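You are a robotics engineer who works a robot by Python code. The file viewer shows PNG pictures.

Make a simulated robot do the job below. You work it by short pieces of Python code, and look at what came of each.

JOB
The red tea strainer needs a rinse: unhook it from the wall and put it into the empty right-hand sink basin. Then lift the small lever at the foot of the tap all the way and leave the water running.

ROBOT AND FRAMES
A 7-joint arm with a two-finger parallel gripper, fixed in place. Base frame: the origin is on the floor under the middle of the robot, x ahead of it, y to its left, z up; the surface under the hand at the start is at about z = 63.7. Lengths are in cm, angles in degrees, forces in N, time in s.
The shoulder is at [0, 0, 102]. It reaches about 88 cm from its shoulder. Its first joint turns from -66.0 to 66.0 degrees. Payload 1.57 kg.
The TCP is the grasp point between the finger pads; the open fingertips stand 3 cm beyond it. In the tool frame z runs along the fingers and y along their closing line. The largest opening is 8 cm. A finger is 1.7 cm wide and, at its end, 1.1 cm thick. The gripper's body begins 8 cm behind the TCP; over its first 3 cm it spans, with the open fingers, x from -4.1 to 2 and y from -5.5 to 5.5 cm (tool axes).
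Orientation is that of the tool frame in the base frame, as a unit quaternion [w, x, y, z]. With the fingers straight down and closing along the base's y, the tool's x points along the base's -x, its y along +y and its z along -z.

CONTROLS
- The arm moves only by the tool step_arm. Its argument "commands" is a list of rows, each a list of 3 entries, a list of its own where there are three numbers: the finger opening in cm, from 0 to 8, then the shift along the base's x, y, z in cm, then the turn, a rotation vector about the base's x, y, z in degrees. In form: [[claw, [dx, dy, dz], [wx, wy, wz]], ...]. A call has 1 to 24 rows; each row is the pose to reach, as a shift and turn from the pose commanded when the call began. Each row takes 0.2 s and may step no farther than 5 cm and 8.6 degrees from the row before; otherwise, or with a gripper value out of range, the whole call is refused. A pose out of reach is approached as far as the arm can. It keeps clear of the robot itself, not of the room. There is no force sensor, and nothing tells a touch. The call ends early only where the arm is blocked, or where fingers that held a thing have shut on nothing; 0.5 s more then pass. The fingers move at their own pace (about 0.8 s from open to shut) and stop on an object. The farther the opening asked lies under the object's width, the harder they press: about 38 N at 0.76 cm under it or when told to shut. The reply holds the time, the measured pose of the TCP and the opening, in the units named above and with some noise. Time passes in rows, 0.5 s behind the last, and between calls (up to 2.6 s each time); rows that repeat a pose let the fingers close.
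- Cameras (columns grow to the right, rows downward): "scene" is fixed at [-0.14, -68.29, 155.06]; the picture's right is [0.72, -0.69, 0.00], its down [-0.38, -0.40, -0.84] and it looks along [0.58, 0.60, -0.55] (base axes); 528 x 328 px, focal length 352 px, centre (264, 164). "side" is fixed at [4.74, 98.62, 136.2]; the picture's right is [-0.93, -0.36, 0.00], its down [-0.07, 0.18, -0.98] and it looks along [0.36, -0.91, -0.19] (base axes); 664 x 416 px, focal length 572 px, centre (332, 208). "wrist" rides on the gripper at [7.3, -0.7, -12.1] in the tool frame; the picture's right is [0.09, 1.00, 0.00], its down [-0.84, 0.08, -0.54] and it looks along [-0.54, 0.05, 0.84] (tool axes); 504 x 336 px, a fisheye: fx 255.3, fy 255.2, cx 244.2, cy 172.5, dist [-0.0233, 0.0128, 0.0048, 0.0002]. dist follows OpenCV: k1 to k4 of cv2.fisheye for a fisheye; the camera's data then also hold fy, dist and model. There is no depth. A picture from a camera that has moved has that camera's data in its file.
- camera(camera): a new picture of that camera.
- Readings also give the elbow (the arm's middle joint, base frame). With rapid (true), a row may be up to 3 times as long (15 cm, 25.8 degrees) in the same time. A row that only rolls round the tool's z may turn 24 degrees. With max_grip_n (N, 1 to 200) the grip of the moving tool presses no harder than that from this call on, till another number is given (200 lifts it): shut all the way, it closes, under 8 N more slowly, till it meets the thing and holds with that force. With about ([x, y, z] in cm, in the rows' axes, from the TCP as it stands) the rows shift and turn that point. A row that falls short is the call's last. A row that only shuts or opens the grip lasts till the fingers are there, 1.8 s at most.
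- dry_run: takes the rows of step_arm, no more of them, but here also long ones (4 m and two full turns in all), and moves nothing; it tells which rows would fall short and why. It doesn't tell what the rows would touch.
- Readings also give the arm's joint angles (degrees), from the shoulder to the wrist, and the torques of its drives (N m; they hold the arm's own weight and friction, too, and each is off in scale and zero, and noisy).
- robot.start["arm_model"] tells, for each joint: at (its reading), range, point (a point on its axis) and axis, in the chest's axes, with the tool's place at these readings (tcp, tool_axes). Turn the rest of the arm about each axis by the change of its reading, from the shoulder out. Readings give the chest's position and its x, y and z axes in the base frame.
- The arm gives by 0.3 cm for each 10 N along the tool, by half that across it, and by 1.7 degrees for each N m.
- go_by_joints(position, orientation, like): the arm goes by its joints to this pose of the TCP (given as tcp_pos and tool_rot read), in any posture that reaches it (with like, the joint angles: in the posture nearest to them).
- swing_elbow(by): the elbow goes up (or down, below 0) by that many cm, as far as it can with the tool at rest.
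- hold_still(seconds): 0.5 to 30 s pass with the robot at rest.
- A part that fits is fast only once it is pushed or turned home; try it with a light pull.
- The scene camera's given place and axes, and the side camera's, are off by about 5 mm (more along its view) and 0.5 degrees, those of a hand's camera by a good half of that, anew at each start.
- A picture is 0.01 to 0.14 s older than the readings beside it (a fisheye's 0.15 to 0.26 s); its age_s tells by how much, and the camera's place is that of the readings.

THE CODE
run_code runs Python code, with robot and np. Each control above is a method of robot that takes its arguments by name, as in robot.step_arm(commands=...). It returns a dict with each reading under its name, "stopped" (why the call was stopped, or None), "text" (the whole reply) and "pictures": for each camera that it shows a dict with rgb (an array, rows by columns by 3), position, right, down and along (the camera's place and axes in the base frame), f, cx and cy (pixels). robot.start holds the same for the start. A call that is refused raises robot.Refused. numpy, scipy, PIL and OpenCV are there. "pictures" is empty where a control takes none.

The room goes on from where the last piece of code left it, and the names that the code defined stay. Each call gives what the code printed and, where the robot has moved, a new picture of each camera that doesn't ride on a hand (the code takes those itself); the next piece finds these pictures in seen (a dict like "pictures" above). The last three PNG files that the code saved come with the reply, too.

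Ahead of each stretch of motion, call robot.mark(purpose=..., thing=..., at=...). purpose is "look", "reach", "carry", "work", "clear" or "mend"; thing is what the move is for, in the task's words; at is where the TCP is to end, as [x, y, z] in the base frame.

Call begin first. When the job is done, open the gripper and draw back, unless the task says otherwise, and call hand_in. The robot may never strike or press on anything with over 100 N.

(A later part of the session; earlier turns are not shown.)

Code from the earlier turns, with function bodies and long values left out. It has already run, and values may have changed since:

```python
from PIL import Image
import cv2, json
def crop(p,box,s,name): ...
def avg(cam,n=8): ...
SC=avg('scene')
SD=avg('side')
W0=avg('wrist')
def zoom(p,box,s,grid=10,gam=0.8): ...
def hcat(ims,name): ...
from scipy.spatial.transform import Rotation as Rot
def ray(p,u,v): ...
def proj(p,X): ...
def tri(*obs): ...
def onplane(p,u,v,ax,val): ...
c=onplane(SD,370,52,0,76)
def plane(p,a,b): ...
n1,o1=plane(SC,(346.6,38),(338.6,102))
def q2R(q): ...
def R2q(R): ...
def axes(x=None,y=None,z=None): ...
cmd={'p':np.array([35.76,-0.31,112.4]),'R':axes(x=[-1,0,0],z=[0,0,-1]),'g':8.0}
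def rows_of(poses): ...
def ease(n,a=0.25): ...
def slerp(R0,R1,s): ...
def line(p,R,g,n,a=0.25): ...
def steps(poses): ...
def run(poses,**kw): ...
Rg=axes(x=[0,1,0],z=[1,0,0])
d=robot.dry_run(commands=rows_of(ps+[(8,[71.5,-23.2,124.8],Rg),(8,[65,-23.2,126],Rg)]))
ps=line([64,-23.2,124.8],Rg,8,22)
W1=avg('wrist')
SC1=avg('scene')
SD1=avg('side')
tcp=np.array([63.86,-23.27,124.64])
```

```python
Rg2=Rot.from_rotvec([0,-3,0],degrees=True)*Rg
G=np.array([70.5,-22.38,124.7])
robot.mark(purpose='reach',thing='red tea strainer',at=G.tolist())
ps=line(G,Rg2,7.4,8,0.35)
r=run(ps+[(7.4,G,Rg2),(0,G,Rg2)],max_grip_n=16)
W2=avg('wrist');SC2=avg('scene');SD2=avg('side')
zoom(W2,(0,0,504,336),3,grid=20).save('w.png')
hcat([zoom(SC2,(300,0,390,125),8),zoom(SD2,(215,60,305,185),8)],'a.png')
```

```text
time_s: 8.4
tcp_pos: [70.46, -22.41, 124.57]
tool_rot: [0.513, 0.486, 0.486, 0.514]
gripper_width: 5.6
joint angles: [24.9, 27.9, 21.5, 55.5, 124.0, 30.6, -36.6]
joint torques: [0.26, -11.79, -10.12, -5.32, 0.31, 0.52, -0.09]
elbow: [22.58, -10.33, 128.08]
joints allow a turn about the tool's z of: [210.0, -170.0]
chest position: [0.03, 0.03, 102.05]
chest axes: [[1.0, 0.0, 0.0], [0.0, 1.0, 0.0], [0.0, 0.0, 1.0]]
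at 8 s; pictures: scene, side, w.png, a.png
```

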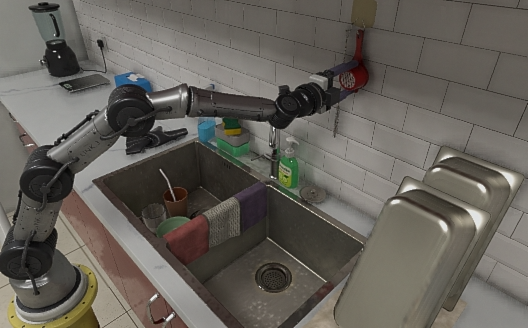

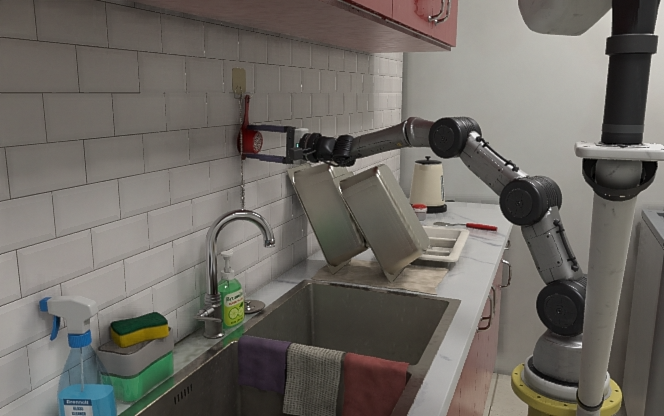

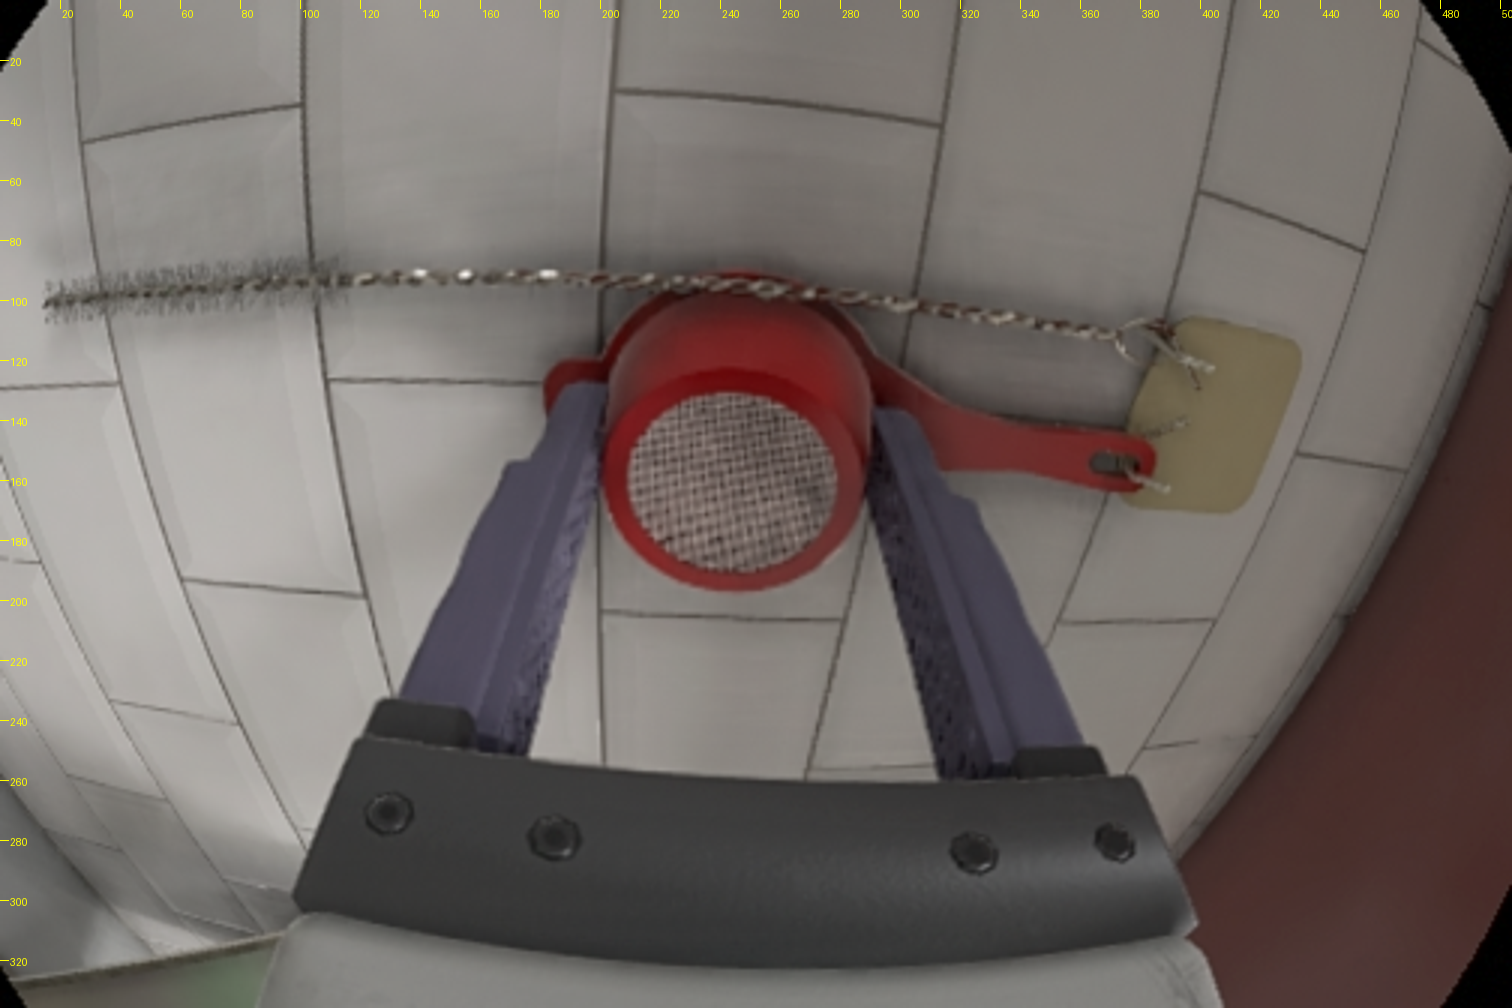

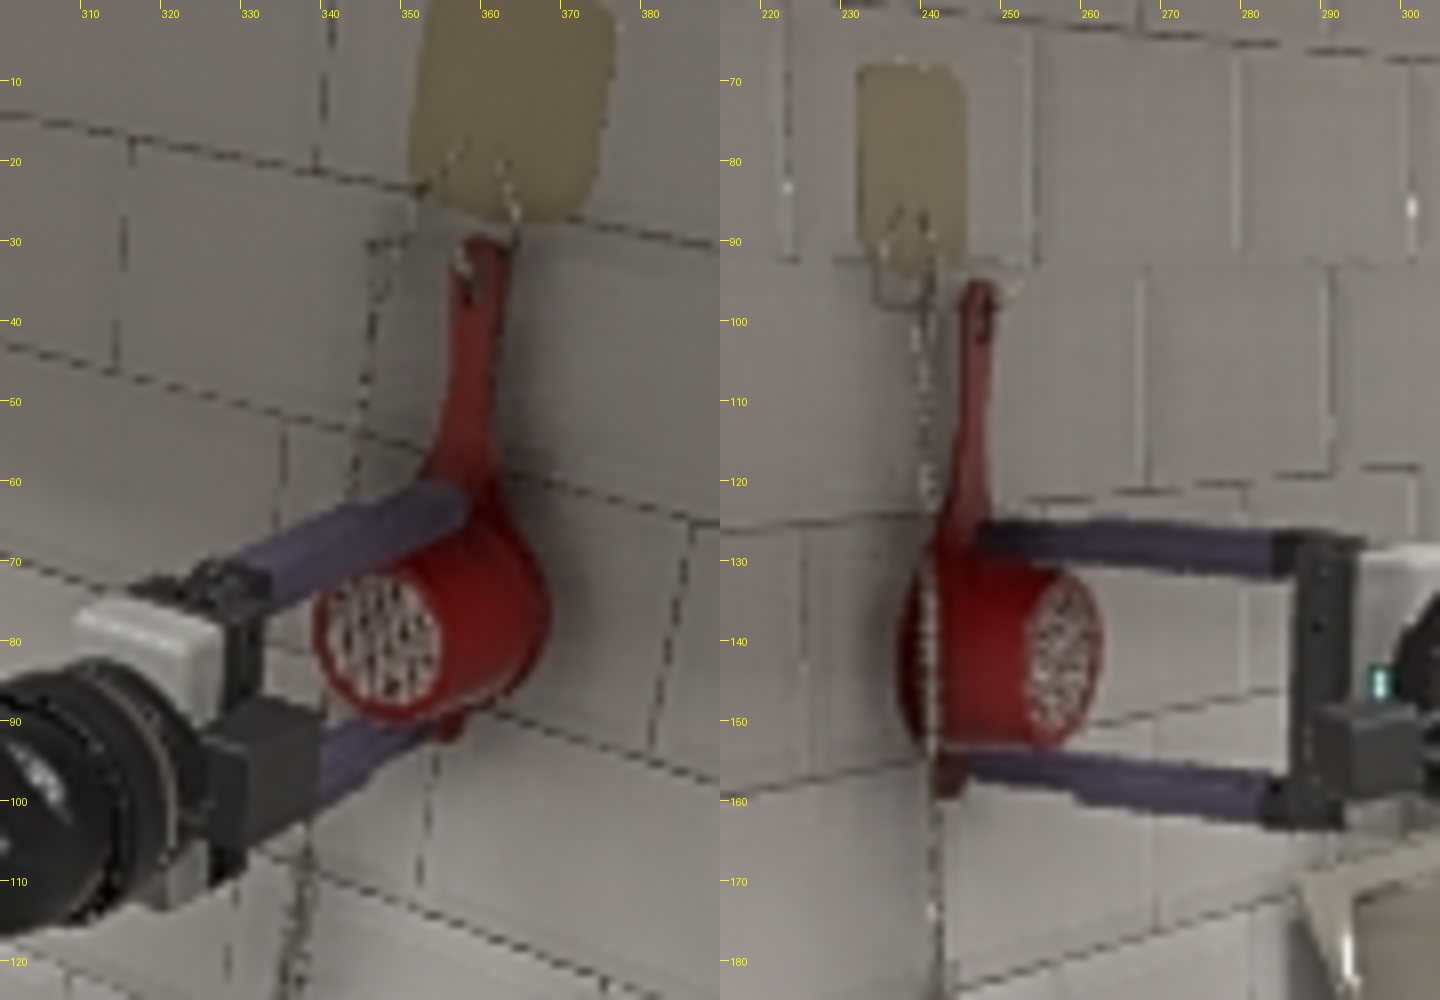

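```python
hcat([zoom(W2,(350,135,400,175),16,5),zoom(SD2,(230,80,260,110),20,5)],'b.png')
off=np.array([-0.7,0.7,-0.58])
def sh(p): q=dict(p);q['position']=p['position']+off;return q
print('tip',tri((W1,365.8,123.3),(W2,389.5,163),(sh(SD),252.8,95.2)))
print('slot bottom',tri((W2,363.5,154),(sh(SD2),247.6,103.2)),'slot top',tri((W2,380,155.3),(sh(SD2),247.8,96.7)))
print('plate corner',tri((W1,408,92),(W2,433.5,117)))
```

```text
tip (array([ 71.77, -22.45, 135.47]), [0.06, 0.19, 0.17])
slot bottom (array([ 73.14, -22.53, 133.67]), [0.02, 0.02]) slot top (array([ 73.03, -22.47, 135.17]), [0.05, 0.05])
plate corner (array([ 75.35, -19.09, 141.84]), [0.03, 0.03])
at 8 s; pictures: b.png
```

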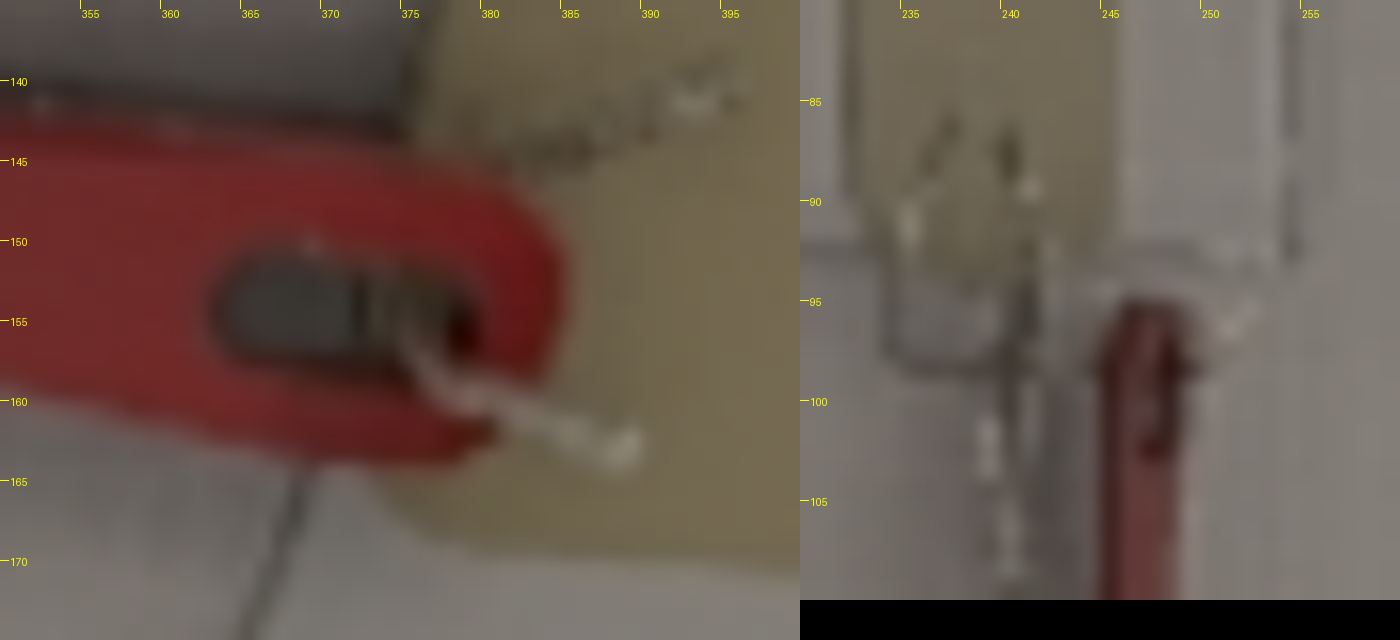

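```python
S=np.array([73.1,-22.5,134.5])
ps=[]
for dx,dz,a in [(-0.08,0.2,-0.8),(-0.3,0.45,-2),(-0.7,0.72,-3.1),(-1.2,0.97,-3.5),(-1.8,1.1,-3.5),(-2.7,1.15,-3.5),(-3.9,1.15,-3.5),(-5,1.15,-3.5),(-5.5,1.15,-3.5)]:
    Q=Rot.from_rotvec([a,0,0],degrees=True)
    ps.append((0,S+[dx,0,dz]+Q.apply(G-S),Q*Rg2))
robot.mark(purpose='carry',thing='red tea strainer',at=ps[-1][1].tolist())
r=run(ps)
W3=avg('wrist');SC3=avg('scene');SD3=avg('side')
zoom(W3,(0,0,504,336),3,grid=20).save('w.png')
hcat([zoom(SC3,(300,0,390,125),8),zoom(SD3,(215,60,305,185),8)],'a.png')
```

```text
time_s: 10.7
tcp_pos: [65.04, -23.03, 125.89]
tool_rot: [0.526, 0.471, 0.504, 0.498]
gripper_width: 5.6
joint angles: [28.3, 17.0, 26.6, 64.6, 123.8, 35.0, -41.3]
joint torques: [0.45, -10.31, -9.9, -5.18, 0.36, 0.6, -0.03]
elbow: [17.76, -9.66, 131.01]
joints allow a turn about the tool's z of: [210.0, -170.0]
chest position: [0.03, 0.03, 102.05]
chest axes: [[1.0, 0.0, 0.0], [0.0, 1.0, 0.0], [0.0, 0.0, 1.0]]
at 11 s; pictures: scene, side, w.png, a.png
```

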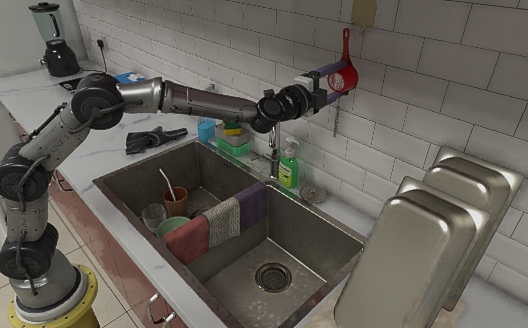

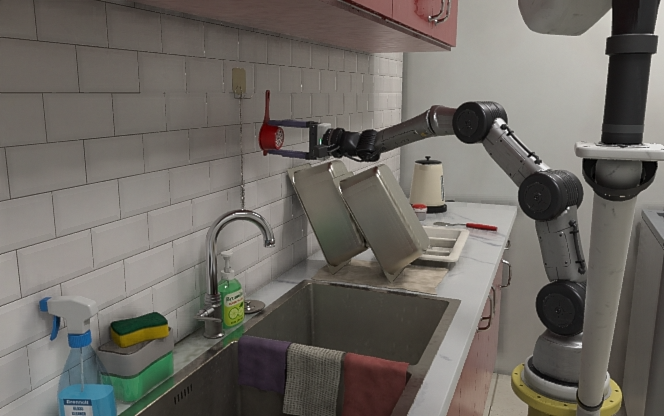

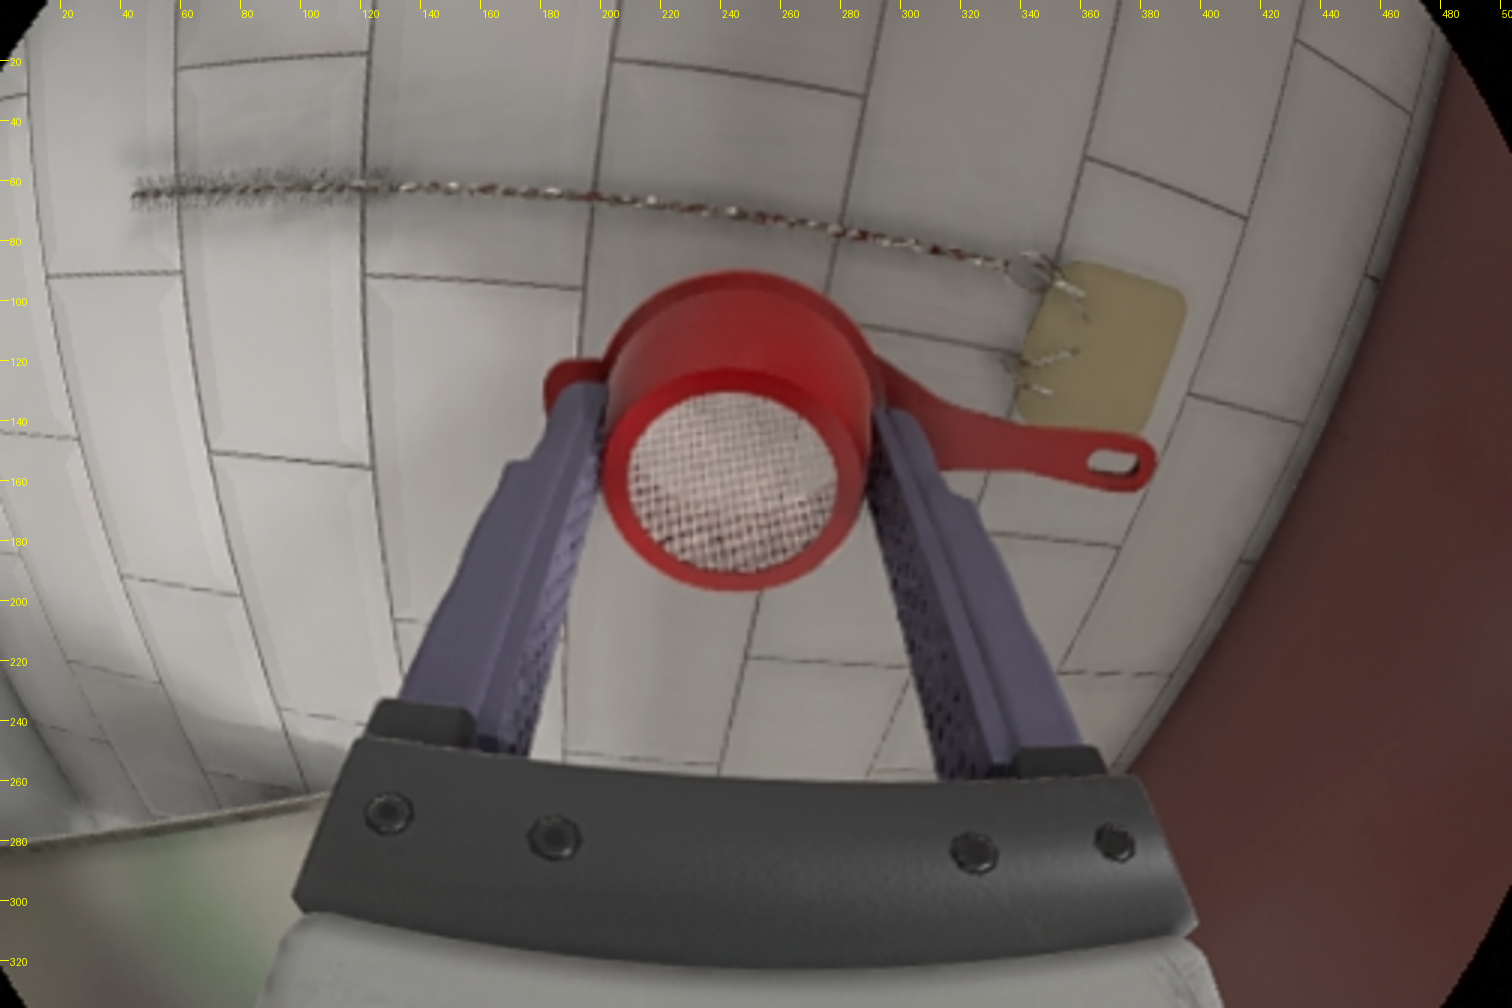

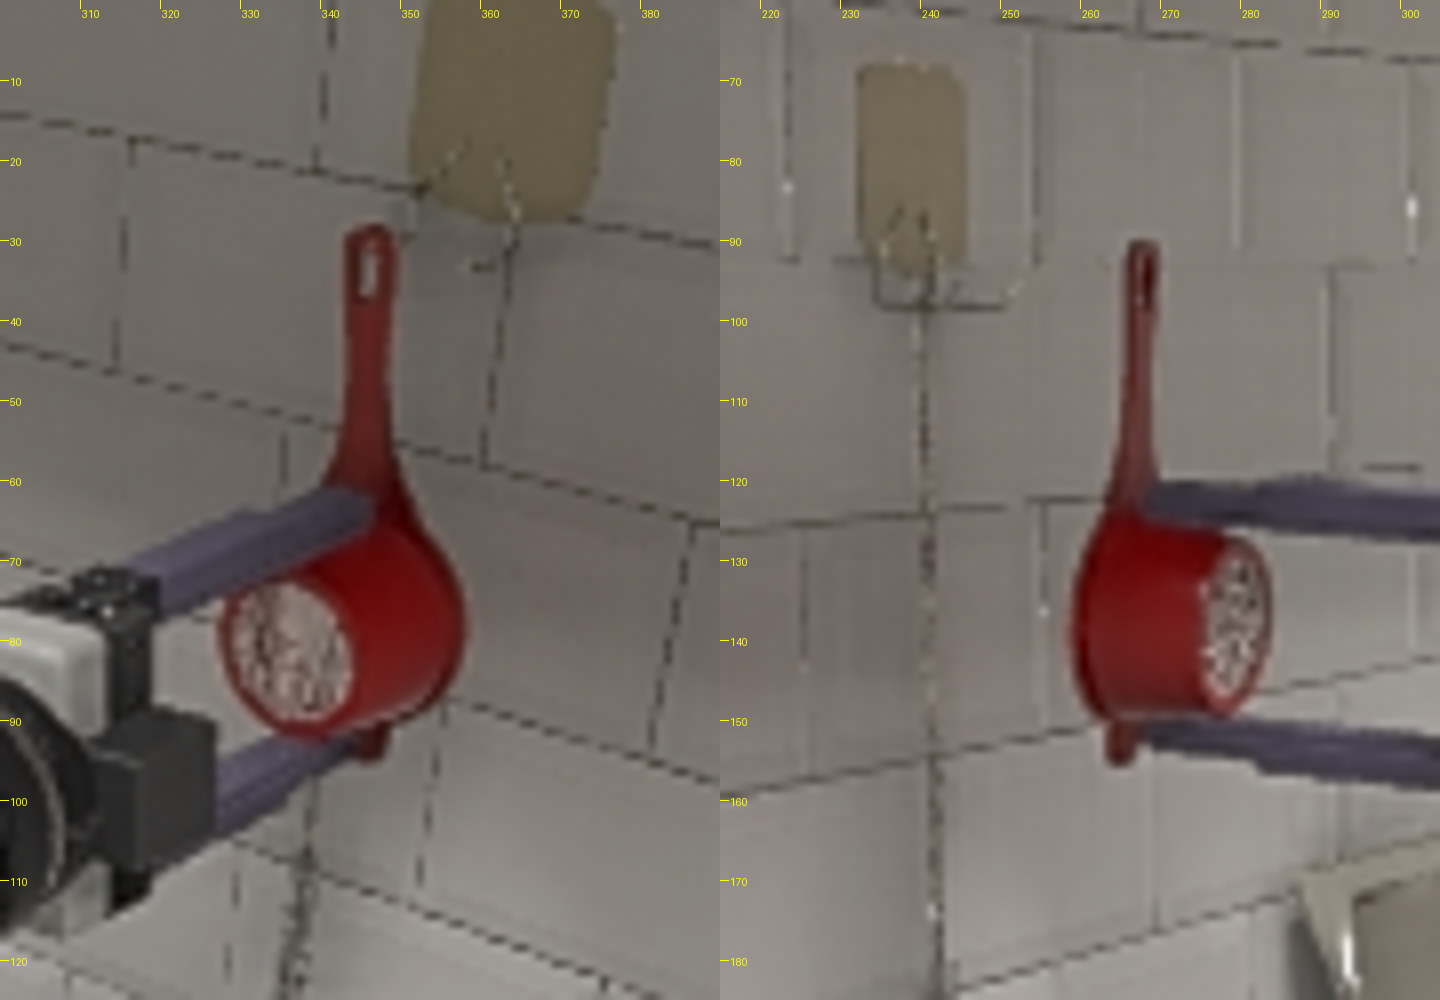

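```python
tp=np.array(r['tcp_pos']);tR=q2R(r['tool_rot'])
for k,o in {'mesh':[(sh(SC3),336.2,80.7),(sh(SD3),279.2,138.2),(W3,244,159.5)],'tab':[(sh(SC3),346,94.8),(sh(SD3),264.9,155.7),(W3,181,133)],'top':[(sh(SC3),346.4,28.2),(sh(SD3),267.8,90),(W3,385,154.5)]}.items():
    X,e=tri(*o);print(k,X,e,tR.inv().apply(X-tp).round(2))
from scipy.interpolate import CubicSpline
def bez(pts,s):
    pts=[np.array(p,float) for p in pts]
    while len(pts)>1: pts=[a+(b-a)*s for a,b in zip(pts,pts[1:])]
    return pts[0]
def bezarc(pts,ss):
    t=np.linspace(0,1,400);P=np.array([bez(pts,x) for x in t]);L=np.r_[0,np.cumsum(np.linalg.norm(np.diff(P,axis=0),axis=1))]
    return [bez(pts,np.interp(s*L[-1],L,t)) for s in ss]
Rd=axes(x=[-1,0,0],z=[0,0,-1])
Rp=Rot.from_rotvec([-2.5,0,0],degrees=True)*Rd
ss=ease(24,0.2)
PP=bezarc([cmd['p'],[48,-23,112],[43,-23,102],[43,-23,74]],ss)
sr=np.r_[ease(19,0.18),np.ones(5)]
ps=[(0,p,slerp(cmd['R'],Rp,s)) for p,s in zip(PP,sr)]
print(steps(ps))
for g,p,R in ps: print(p.round(1),'handle',(p+R.apply([0,11.2,3.5])).round(1),'cam',(p+R.apply([10.3,-.7,-14])).round(1),'wrist',(p+R.apply([0,0,-22.1])).round(1))
print(robot.dry_run(commands=rows_of(ps))['text'])
print(robot.dry_run(commands=rows_of(ps[1::2]+[(0,[43,-23,67],Rp)]))['text'])
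```

```text
mesh [ 65.24 -22.86 125.78] [0.27, 0.27, 0.08] [ 0.18 -0.11  0.2 ]
tab [ 69.34 -23.44 121.44] [0.17, 0.25, 0.08] [-0.15 -4.67  4.07]
top [ 67.68 -22.31 136.9 ] [0.21, 0.21, 0.11] [ 0.04 10.89  3.18]
(np.float64(3.0748024609722484), np.float64(7.776722760147842))
[ 64.7 -23.  125.7] handle [ 67.8 -22.1 137. ] cam [ 50.7 -13.  123.7] wrist [ 42.7 -23.3 124.8]
[ 64. -23. 125.] handle [ 67.4 -21.6 136.2] cam [ 49.6 -13.5 123.2] wrist [ 41.9 -24.  125. ]
[ 62.8 -23.  124. ] handle [ 66.8 -20.8 134.8] cam [ 47.7 -14.3 122.6] wrist [ 40.8 -25.1 125.4]
[ 61.1 -23.  122.5] handle [ 65.8 -19.7 132.8] cam [ 45.4 -15.5 121.7] wrist [ 39.5 -26.5 125.9]
[ 59.  -23.  120.6] handle [ 64.2 -18.5 130.1] cam [ 42.7 -16.7 120.6] wrist [ 38.1 -27.6 126.1]
[ 56.8 -23.  118.4] handle [ 62.4 -17.4 127.1] cam [ 40.2 -17.8 119.3] wrist [ 36.8 -28.6 126.1]
[ 54.7 -23.  116.2] handle [ 60.6 -16.4 123.9] cam [ 37.9 -18.9 118.1] wrist [ 35.9 -29.3 125.9]
[ 52.7 -23.  113.8] handle [ 58.7 -15.4 120.5] cam [ 35.9 -19.9 116.9] wrist [ 35.3 -29.7 125.6]
[ 50.9 -23.  111.3] handle [ 56.8 -14.5 116.8] cam [ 34.2 -20.8 115.6] wrist [ 35.  -29.9 125. ]
[ 49.3 -23.  108.7] handle [ 55.  -13.7 113. ] cam [ 32.9 -21.6 114.2] wrist [ 35.2 -29.8 124.2]
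[ 47.9 -23.  105.9] handle [ 53.2 -13.  109. ] cam [ 31.9 -22.3 112.7] wrist [ 35.6 -29.5 123.1]
[ 46.8 -23.  103.1] handle [ 51.5 -12.4 105. ] cam [ 31.4 -22.8 111.2] wrist [ 36.4 -28.9 121.7]
[ 45.8 -23.  100.2] handle [ 49.9 -12.  100.8] cam [ 31.1 -23.2 109.5] wrist [ 37.4 -28.  120. ]
[ 45.  -23.   97.2] handle [ 48.3 -11.8  96.6] cam [ 31.2 -23.5 107.8] wrist [ 38.7 -27.  118. ]
[ 44.4 -23.   94.2] handle [ 46.8 -11.6  92.5] cam [ 31.6 -23.5 105.9] wrist [ 40.1 -25.7 115.7]
[ 43.9 -23.   91.2] handle [ 45.4 -11.7  88.4] cam [ 32.1 -23.4 103.9] wrist [ 41.5 -24.2 113.1]
[ 43.6 -23.   88.1] handle [ 44.2 -11.8  84.7] cam [ 32.6 -23.3 101.6] wrist [ 42.5 -23.  110.2]
[ 43.3 -23.   85. ] handle [ 43.5 -11.9  81.2] cam [ 32.9 -23.1  98.9] wrist [ 43.1 -22.3 107.1]
[ 43.2 -23.   82. ] handle [ 43.2 -12.   78. ] cam [ 32.9 -23.1  96. ] wrist [ 43.2 -22.  104.1]
[ 43.1 -23.   79.1] handle [ 43.1 -12.   75.1] cam [ 32.8 -23.1  93.1] wrist [ 43.1 -22.  101.2]
[ 43.  -23.   76.9] handle [ 43.  -12.   72.9] cam [ 32.7 -23.1  90.9] wrist [ 43. -22.  99.]
[ 43.  -23.   75.3] handle [ 43.  -12.   71.3] cam [ 32.7 -23.1  89.3] wrist [ 43.  -22.   97.4]
[ 43.  -23.   74.3] handle [ 43.  -12.   70.3] cam [ 32.7 -23.1  88.3] wrist [ 43.  -22.   96.4]
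[ 43. -23.  74.] handle [ 43. -12.  70.] cam [ 32.7 -23.1  88. ] wrist [ 43.  -22.   96.1]
every row is in reach
every row is in reach
at 11 s; pictures: scene, side
```

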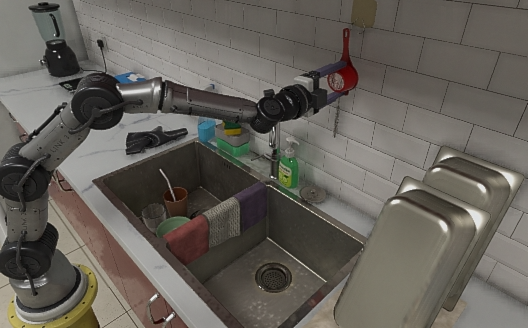

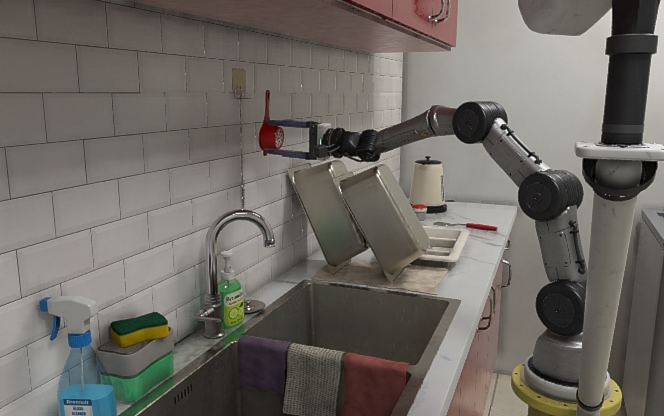

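```python
Rp=Rot.from_rotvec([-3.1,0,0],degrees=True)*Rd
PP=bezarc([cmd['p'],[48,-23,112],[42.8,-23,102],[42.8,-23,72]],ss)
ps=[(0,p,slerp(cmd['R'],Rp,s)) for p,s in zip(PP,sr)]
print(steps(ps))
robot.mark(purpose='carry',thing='red tea strainer',at=[42.8,-23,67.7])
r=run(ps)
W4=avg('wrist');SC4=avg('scene')
zoom(W4,(0,0,504,336),3,grid=20).save('w.png')
hcat([zoom(SC4,(200,220,330,328),7),zoom(W0,(140,80,210,150),10)],'a.png')
```

```text
(np.float64(3.1799560588887563), np.float64(7.799248607750072))
time_s: 15.8
tcp_pos: [42.8, -22.96, 72.0]
tool_rot: [-0.002, -0.001, 1.0, -0.026]
gripper_width: 5.6
joint angles: [26.9, 41.5, 34.2, 73.6, -5.8, 29.6, -21.9]
joint torques: [0.46, -11.64, -8.15, -2.95, -0.07, -0.12, -0.1]
elbow: [27.49, -13.85, 117.69]
joints allow a turn about the tool's z of: [190.0, -150.0]
chest position: [0.03, 0.03, 102.05]
chest axes: [[1.0, 0.0, 0.0], [0.0, 1.0, 0.0], [0.0, 0.0, 1.0]]
at 16 s; pictures: scene, side, w.png, a.png
```

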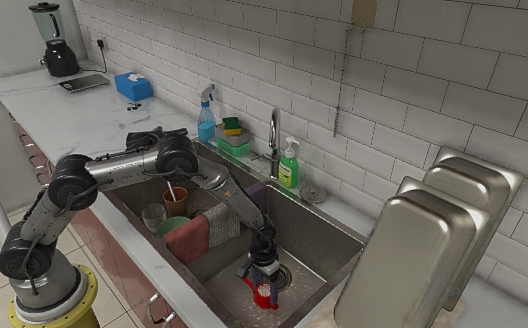

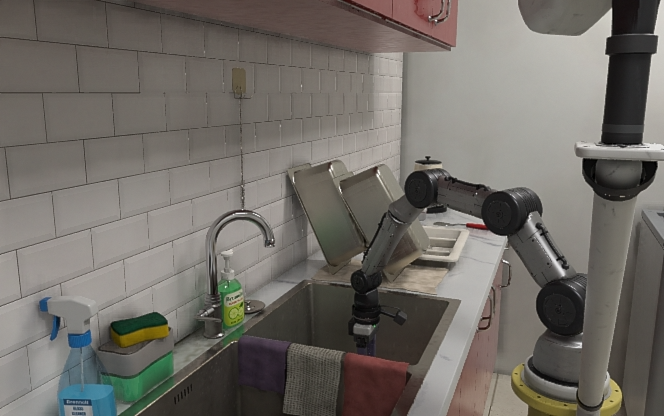

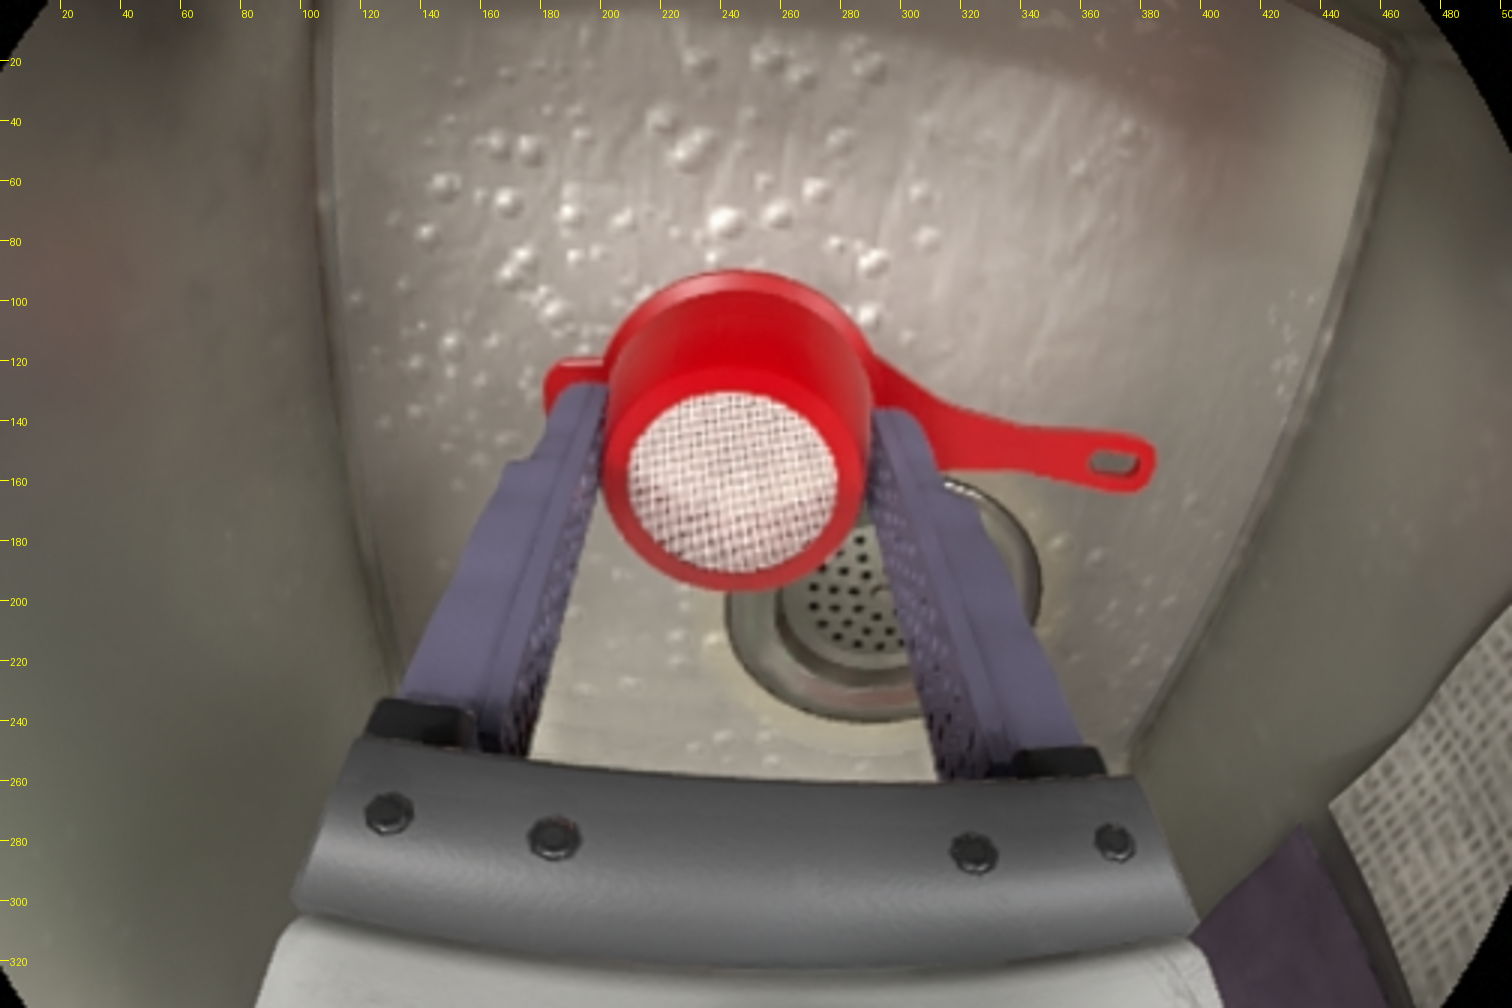

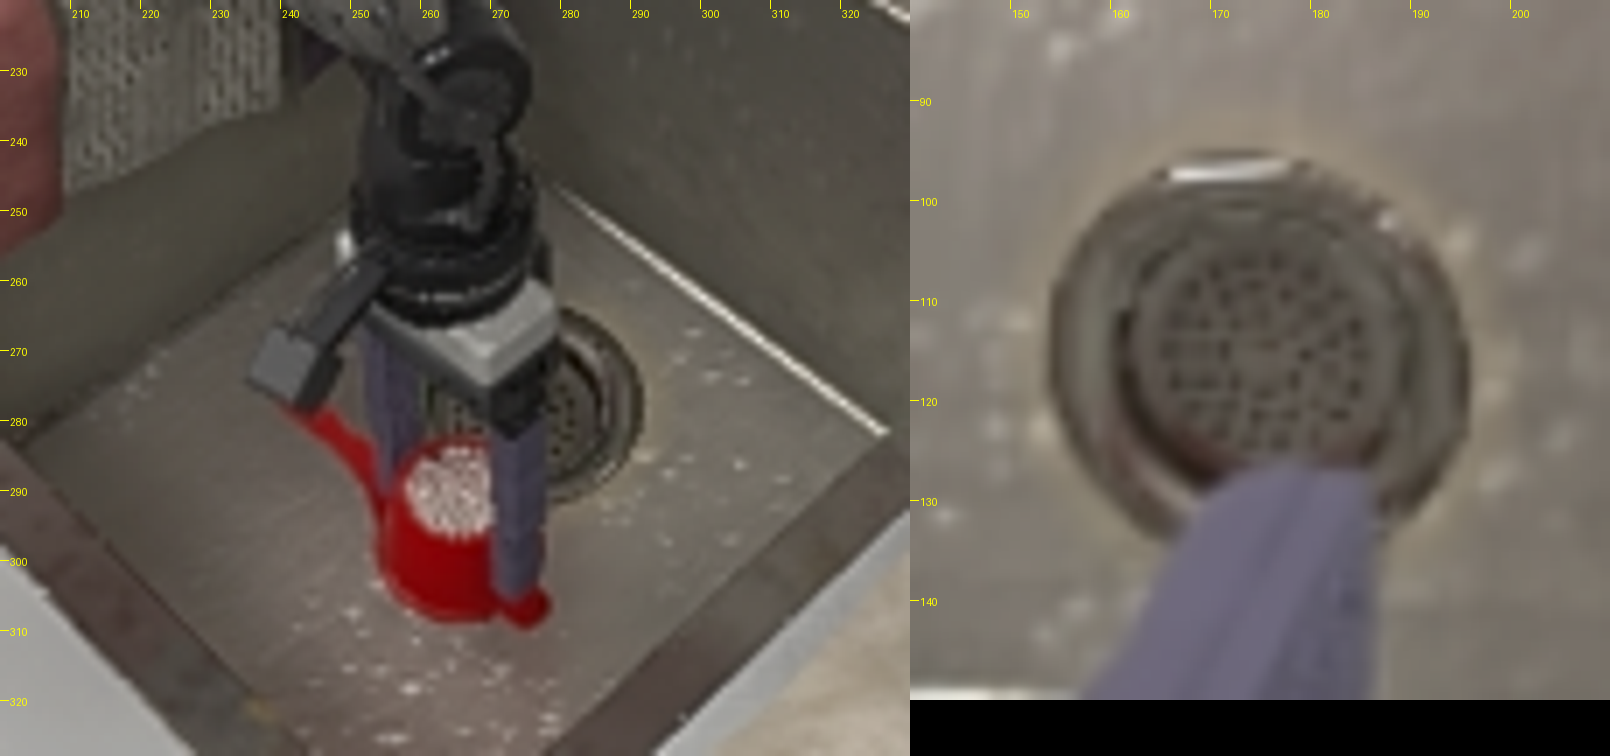

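```python
def circ(P):
    P=np.array(P)[:,:2];A=np.c_[2*P,np.ones(len(P))];s=np.linalg.lstsq(A,(P**2).sum(1),rcond=None)[0];return s[:2].round(2),round(float(np.sqrt(s[2]+s[:2]@s[:2])),2)
e4=[(241.3,202),(246,219),(262,233.8),(290,240.7),(305,239.7),(344,213),(347.3,196),(341,176),(325,162.3),(315,158.6)]
e0=[(153.8,114),(158,102.5),(173,95),(190,103),(196,117),(191,131),(161,131)]
for z in (62.7,63.2,63.7,64.2,64.7):
    print(z,circ([onplane(W4,u,v,2,z) for u,v in e4]),circ([onplane(W0,u,v,2,z) for u,v in e0]))
def ortho(p,z,xr=(28,64),yr=(-38,-2),s=16):
    xs=np.arange(xr[0],xr[1],1/s);ys=np.arange(yr[0],yr[1],1/s);X,Y=np.meshgrid(xs,ys,indexing='ij')
    uv=proj(p,np.stack([X,Y,np.full_like(X,z)],-1)).astype(np.float32)-0.5
    return cv2.remap(p['rgb'],uv[...,0],uv[...,1],cv2.INTER_CUBIC)
hcat([Image.fromarray(ortho(p,63.7)) for p in (W4,W0,sh(SC))],'a.png')
```

```text
62.7 (array([ 52.58, -16.85]), 5.9) (array([ 52.4 , -17.06]), 5.88)
63.2 (array([ 52.19, -16.99]), 5.76) (array([ 52.21, -16.94]), 5.83)
63.7 (array([ 51.79, -17.13]), 5.62) (array([ 52.01, -16.8 ]), 5.79)
64.2 (array([ 51.39, -17.27]), 5.48) (array([ 51.82, -16.67]), 5.74)
64.7 (array([ 51.  , -17.42]), 5.35) (array([ 51.62, -16.54]), 5.69)
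at 16 s; pictures: a.png
```

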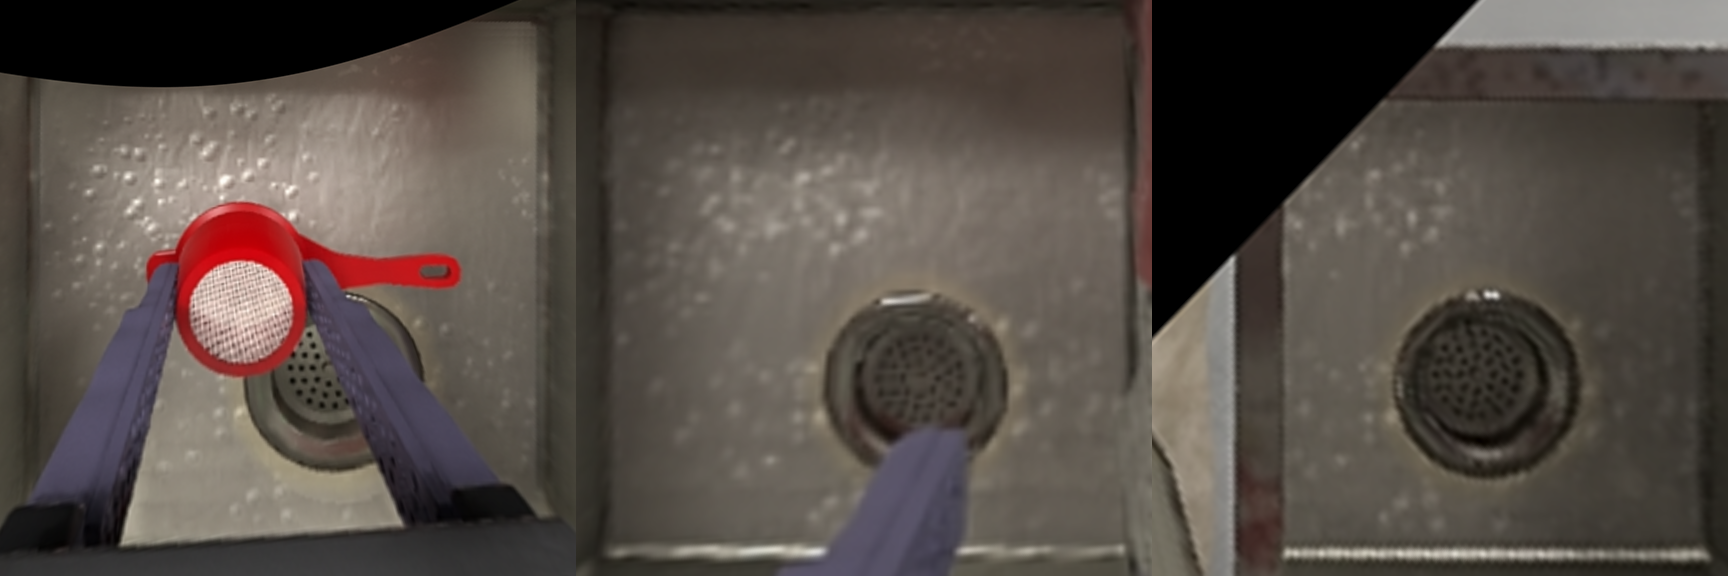

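```python
robot.mark(purpose='carry',thing='red tea strainer',at=[42.8,-23,67.35])
r=run(line([42.8,-23,67.35],Rp,0,6,0.4))
W5=avg('wrist');SC5=avg('scene')
zoom(W5,(0,0,504,336),3,grid=20).save('w.png')
for z in (62.7,63.0,63.3,63.6,63.9):
    a=ortho(W4,z,(34,39.5),(-34,-17),20).mean(2).astype(np.float32);b=ortho(W5,z,(34,39.5),(-34,-17),20).mean(2).astype(np.float32)
    a-=cv2.GaussianBlur(a,(0,0),10);b-=cv2.GaussianBlur(b,(0,0),10)
    print(z,np.corrcoef(a[15:].ravel(),b[15:].ravel())[0,1])
```

```text
time_s: 17.4
tcp_pos: [42.73, -22.98, 67.67]
tool_rot: [-0.001, -0.001, 1.0, -0.027]
gripper_width: 5.6
joint angles: [27.0, 47.0, 35.3, 70.5, -6.2, 26.2, -21.6]
joint torques: [-0.01, -8.93, -6.62, -2.58, -0.02, -0.71, -0.06]
elbow: [28.85, -14.82, 114.47]
joints allow a turn about the tool's z of: [190.0, -150.0]
chest position: [0.02, 0.03, 102.05]
chest axes: [[1.0, 0.0, 0.0001], [0.0, 1.0, 0.0], [-0.0001, 0.0, 1.0]]
62.7 0.8469869411927377
63.0 0.8790723781959658
63.3 0.9070725908367142
63.6 0.9307116042015319
63.9 0.945945492440758
at 17 s; pictures: scene, side, w.png
```

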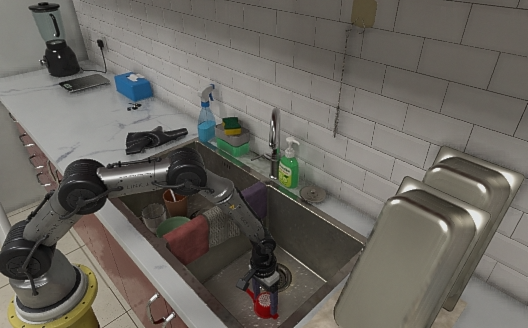

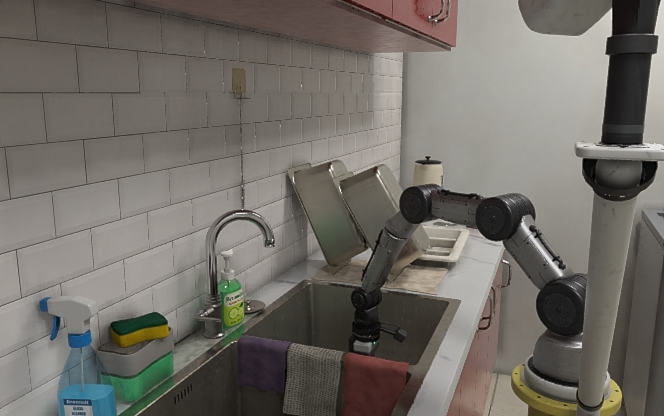

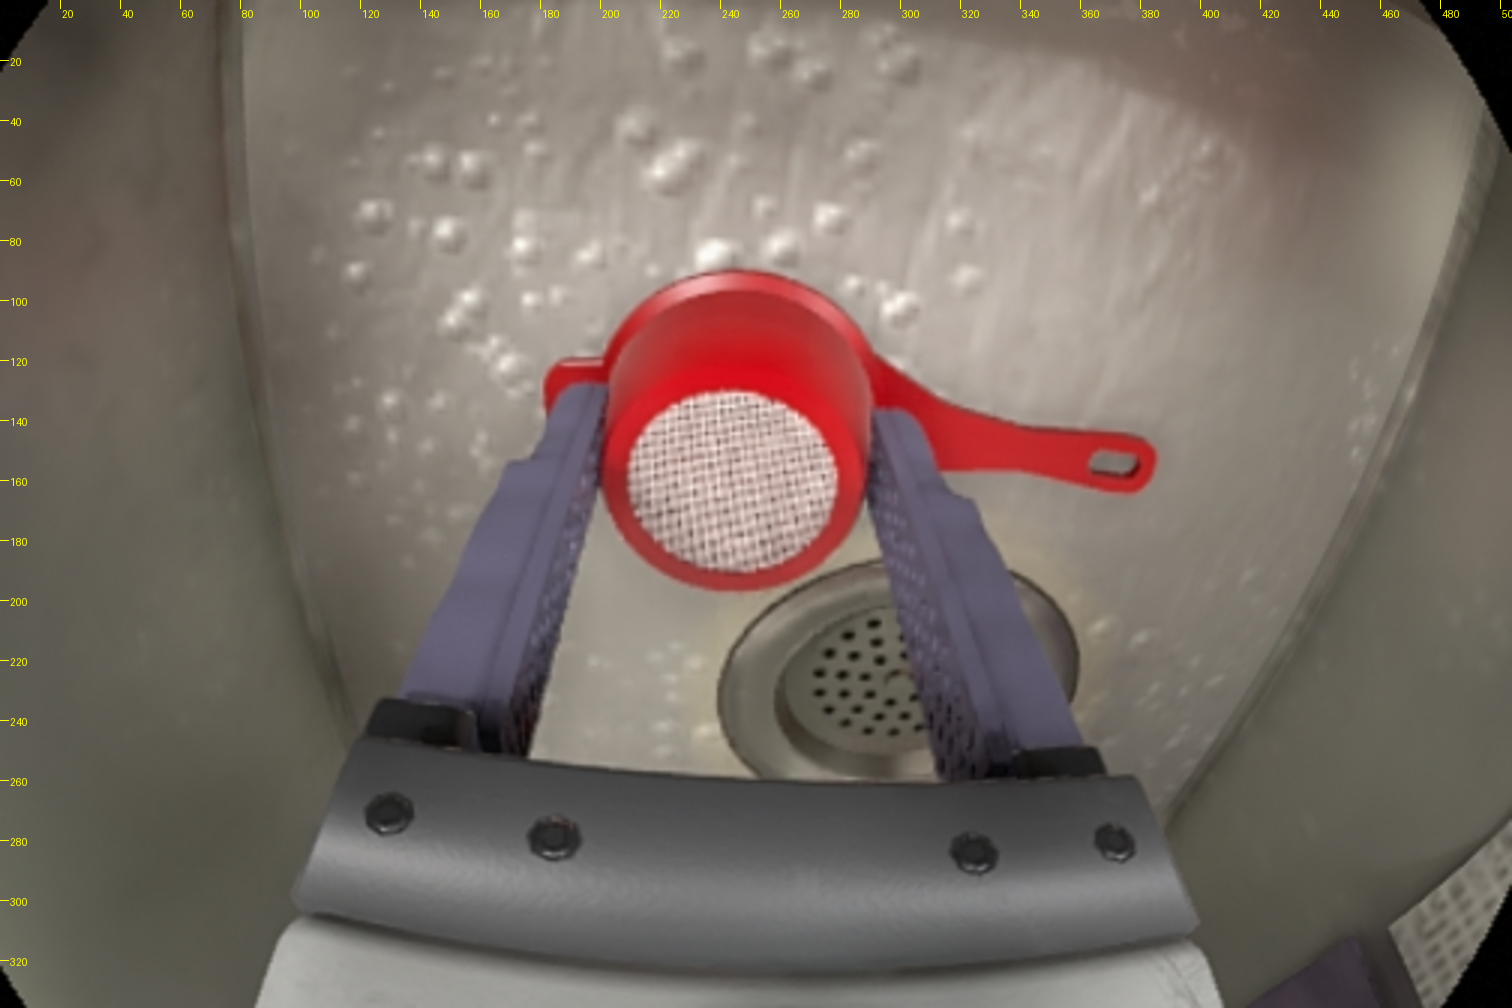

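```python
def Rpitch(pitch,head=0,roll=0): return Rot.from_euler('z',head,degrees=True)*Rot.from_euler('y',pitch-90,degrees=True)*Rd*Rot.from_euler('z',roll,degrees=True)
RL=Rpitch(28)
print(RL.as_matrix().round(2))
print('tip',tri((sh(SC),251.3,160.2),(sh(SD),221.5,320.5),(W0,262.8,237.2)),'root',tri((sh(SC),264,155.5),(sh(SD),199,318),(W0,258,254)))
P0=np.array([42.8,-23,67.35]);PRE=np.array([57,6.1,95.2])
ss=ease(23,0.2)
PP=bezarc([P0,[42.8,-24,105],[45,6.1,103],PRE],ss)
def sm(x): x=np.clip(x,0,1);return x*x*(3-2*x)
def lin(x,a=0.25):
    t=np.linspace(0,1,2001);v=np.minimum(1,np.minimum(t,1-t)/a);s=np.cumsum(v);return np.interp(x,t,s/s[-1])
ps=[(7.4,P0,Rp)]
for i,p in enumerate(PP):
    t=(i+1)/23
    psi=np.degrees(np.arctan2(p[1],p[0]))
    pitch=90-62*lin((t-0.27)/0.73)
    head=psi*(1-sm((t-0.75)/0.25))
    roll=-28.25*(1-sm((t-0.2)/0.6))
    R=Rot.from_rotvec([-3.1*(1-sm((t-0.1)/0.3)),0,0],degrees=True)*Rpitch(pitch,head,roll)
    g=7.4 if t<0.4 else max(3.0,7.4-(t-0.4)*23*0.55)
    ps.append((g,p,R))
print(steps(ps))
for g,p,R in ps: print(round(g,1),p.round(1),'tipL',(p+R.apply([0,g/2+1.1,3])).round(1),'cam',(p+R.apply([9.5,1.3,-11])).round(1),'wrist',(p+R.apply([0,0,-22.1])).round(1))
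print(robot.dry_run(commands=rows_of(ps))['text'])
```

```text
[[-0.47  0.    0.88]
 [ 0.    1.    0.  ]
 [-0.88  0.   -0.47]]
tip (array([64.32,  6.14, 91.11]), [0.18, 0.14, 0.07]) root (array([69.91,  5.88, 90.73]), [0.12, 0.17, 0.05])
(np.float64(3.1388163302563807), np.float64(5.500972076565573))
7.4 [ 42.8 -23.   67.4] tipL [ 42.8 -18.4  64.1] cam [ 33.3 -21.1  78.3] wrist [ 42.8 -21.8  89.4]
7.4 [ 42.8 -23.   67.7] tipL [ 42.8 -18.4  64.4] cam [ 33.3 -21.1  78.6] wrist [ 42.8 -21.8  89.8]
7.4 [ 42.8 -23.   68.7] tipL [ 42.8 -18.4  65.5] cam [ 33.3 -21.1  79.6] wrist [ 42.8 -21.8  90.8]
7.4 [ 42.8 -23.   70.4] tipL [ 42.8 -18.4  67.2] cam [ 33.3 -21.1  81.3] wrist [ 42.8 -21.9  92.5]
7.4 [ 42.8 -22.9  72.8] tipL [ 42.8 -18.3  69.6] cam [ 33.3 -21.1  83.8] wrist [ 42.8 -21.9  94.9]
7.4 [ 42.8 -22.7  75.8] tipL [ 42.8 -18.   72.7] cam [ 33.3 -21.   86.8] wrist [ 42.8 -21.9  97.9]
7.4 [ 42.9 -22.2  78.9] tipL [ 42.9 -17.5  75.8] cam [ 33.4 -20.6  89.9] wrist [ 42.9 -21.6 101. ]
7.4 [ 43.  -21.5  82. ] tipL [ 43.  -16.7  78.9] cam [ 33.4 -19.9  92.9] wrist [ 42.9 -21.1 104.1]
7.4 [ 43.1 -20.5  85. ] tipL [ 43.3 -15.8  81.9] cam [ 33.3 -18.8  95.7] wrist [ 42.4 -20.1 107.1]
7.4 [ 43.3 -19.3  87.9] tipL [ 43.7 -14.6  84.7] cam [ 33.1 -17.2  98.1] wrist [ 41.7 -18.6 109.9]
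7.0 [ 43.5 -17.7  90.6] tipL [ 44.2 -13.4  87.4] cam [ 32.7 -15.3 100.1] wrist [ 40.5 -16.5 112.4]
6.4 [ 43.8 -15.9  93.1] tipL [ 44.8 -11.8  89.9] cam [ 32.3 -13.1 101.6] wrist [ 39.  -14.1 114.6]
5.9 [ 44.2 -13.7  95.3] tipL [45.5 -9.9 92.1] cam [ 32.1 -10.7 102.7] wrist [ 37.6 -11.6 116.3]
5.3 [ 44.8 -11.2  97.1] tipL [46.3 -7.7 94.1] cam [ 32.   -8.3 103.4] wrist [ 36.4  -9.1 117.4]
4.8 [45.5 -8.5 98.5] tipL [47.2 -5.3 95.6] cam [ 32.1  -5.8 103.7] wrist [ 35.3  -6.6 118. ]
4.2 [46.4 -5.6 99.4] tipL [48.2 -2.6 96.7] cam [ 32.6  -3.3 103.4] wrist [ 34.5  -4.2 117.9]
3.7 [47.5 -2.7 99.8] tipL [49.4  0.1 97.4] cam [ 33.3  -1.  102.6] wrist [ 34.   -1.9 117.2]
3.1 [48.9  0.1 99.7] tipL [50.9  2.8 97.5] cam [ 34.5   1.2 101.3] wrist [3.390e+01 1.000e-01 1.159e+02]
3.0 [50.6  2.6 99. ] tipL [52.7  5.4 97. ] cam [36.1  3.2 99.4] wrist [ 34.3   1.8 113.9]
3.0 [52.6  4.6 98. ] tipL [54.9  7.4 96.1] cam [38.1  4.9 97.1] wrist [ 35.1   3.4 111.4]
3.0 [54.5  5.6 96.8] tipL [56.8  8.4 95.2] cam [40.   6.1 94.9] wrist [ 36.    4.6 109. ]
3.0 [55.9  6.  95.9] tipL [58.4  8.7 94.4] cam [41.5  6.9 93.3] wrist [ 36.8   5.4 107.1]
3.0 [56.7  6.1 95.4] tipL [59.3  8.7 93.9] cam [42.5  7.3 92.3] wrist [ 37.3   5.9 106. ]
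3.0 [57.   6.1 95.2] tipL [59.6  8.7 93.8] cam [42.8  7.4 92. ] wrist [ 37.5   6.1 105.6]
every row is in reach
at 17 s; pictures: scene, side
```

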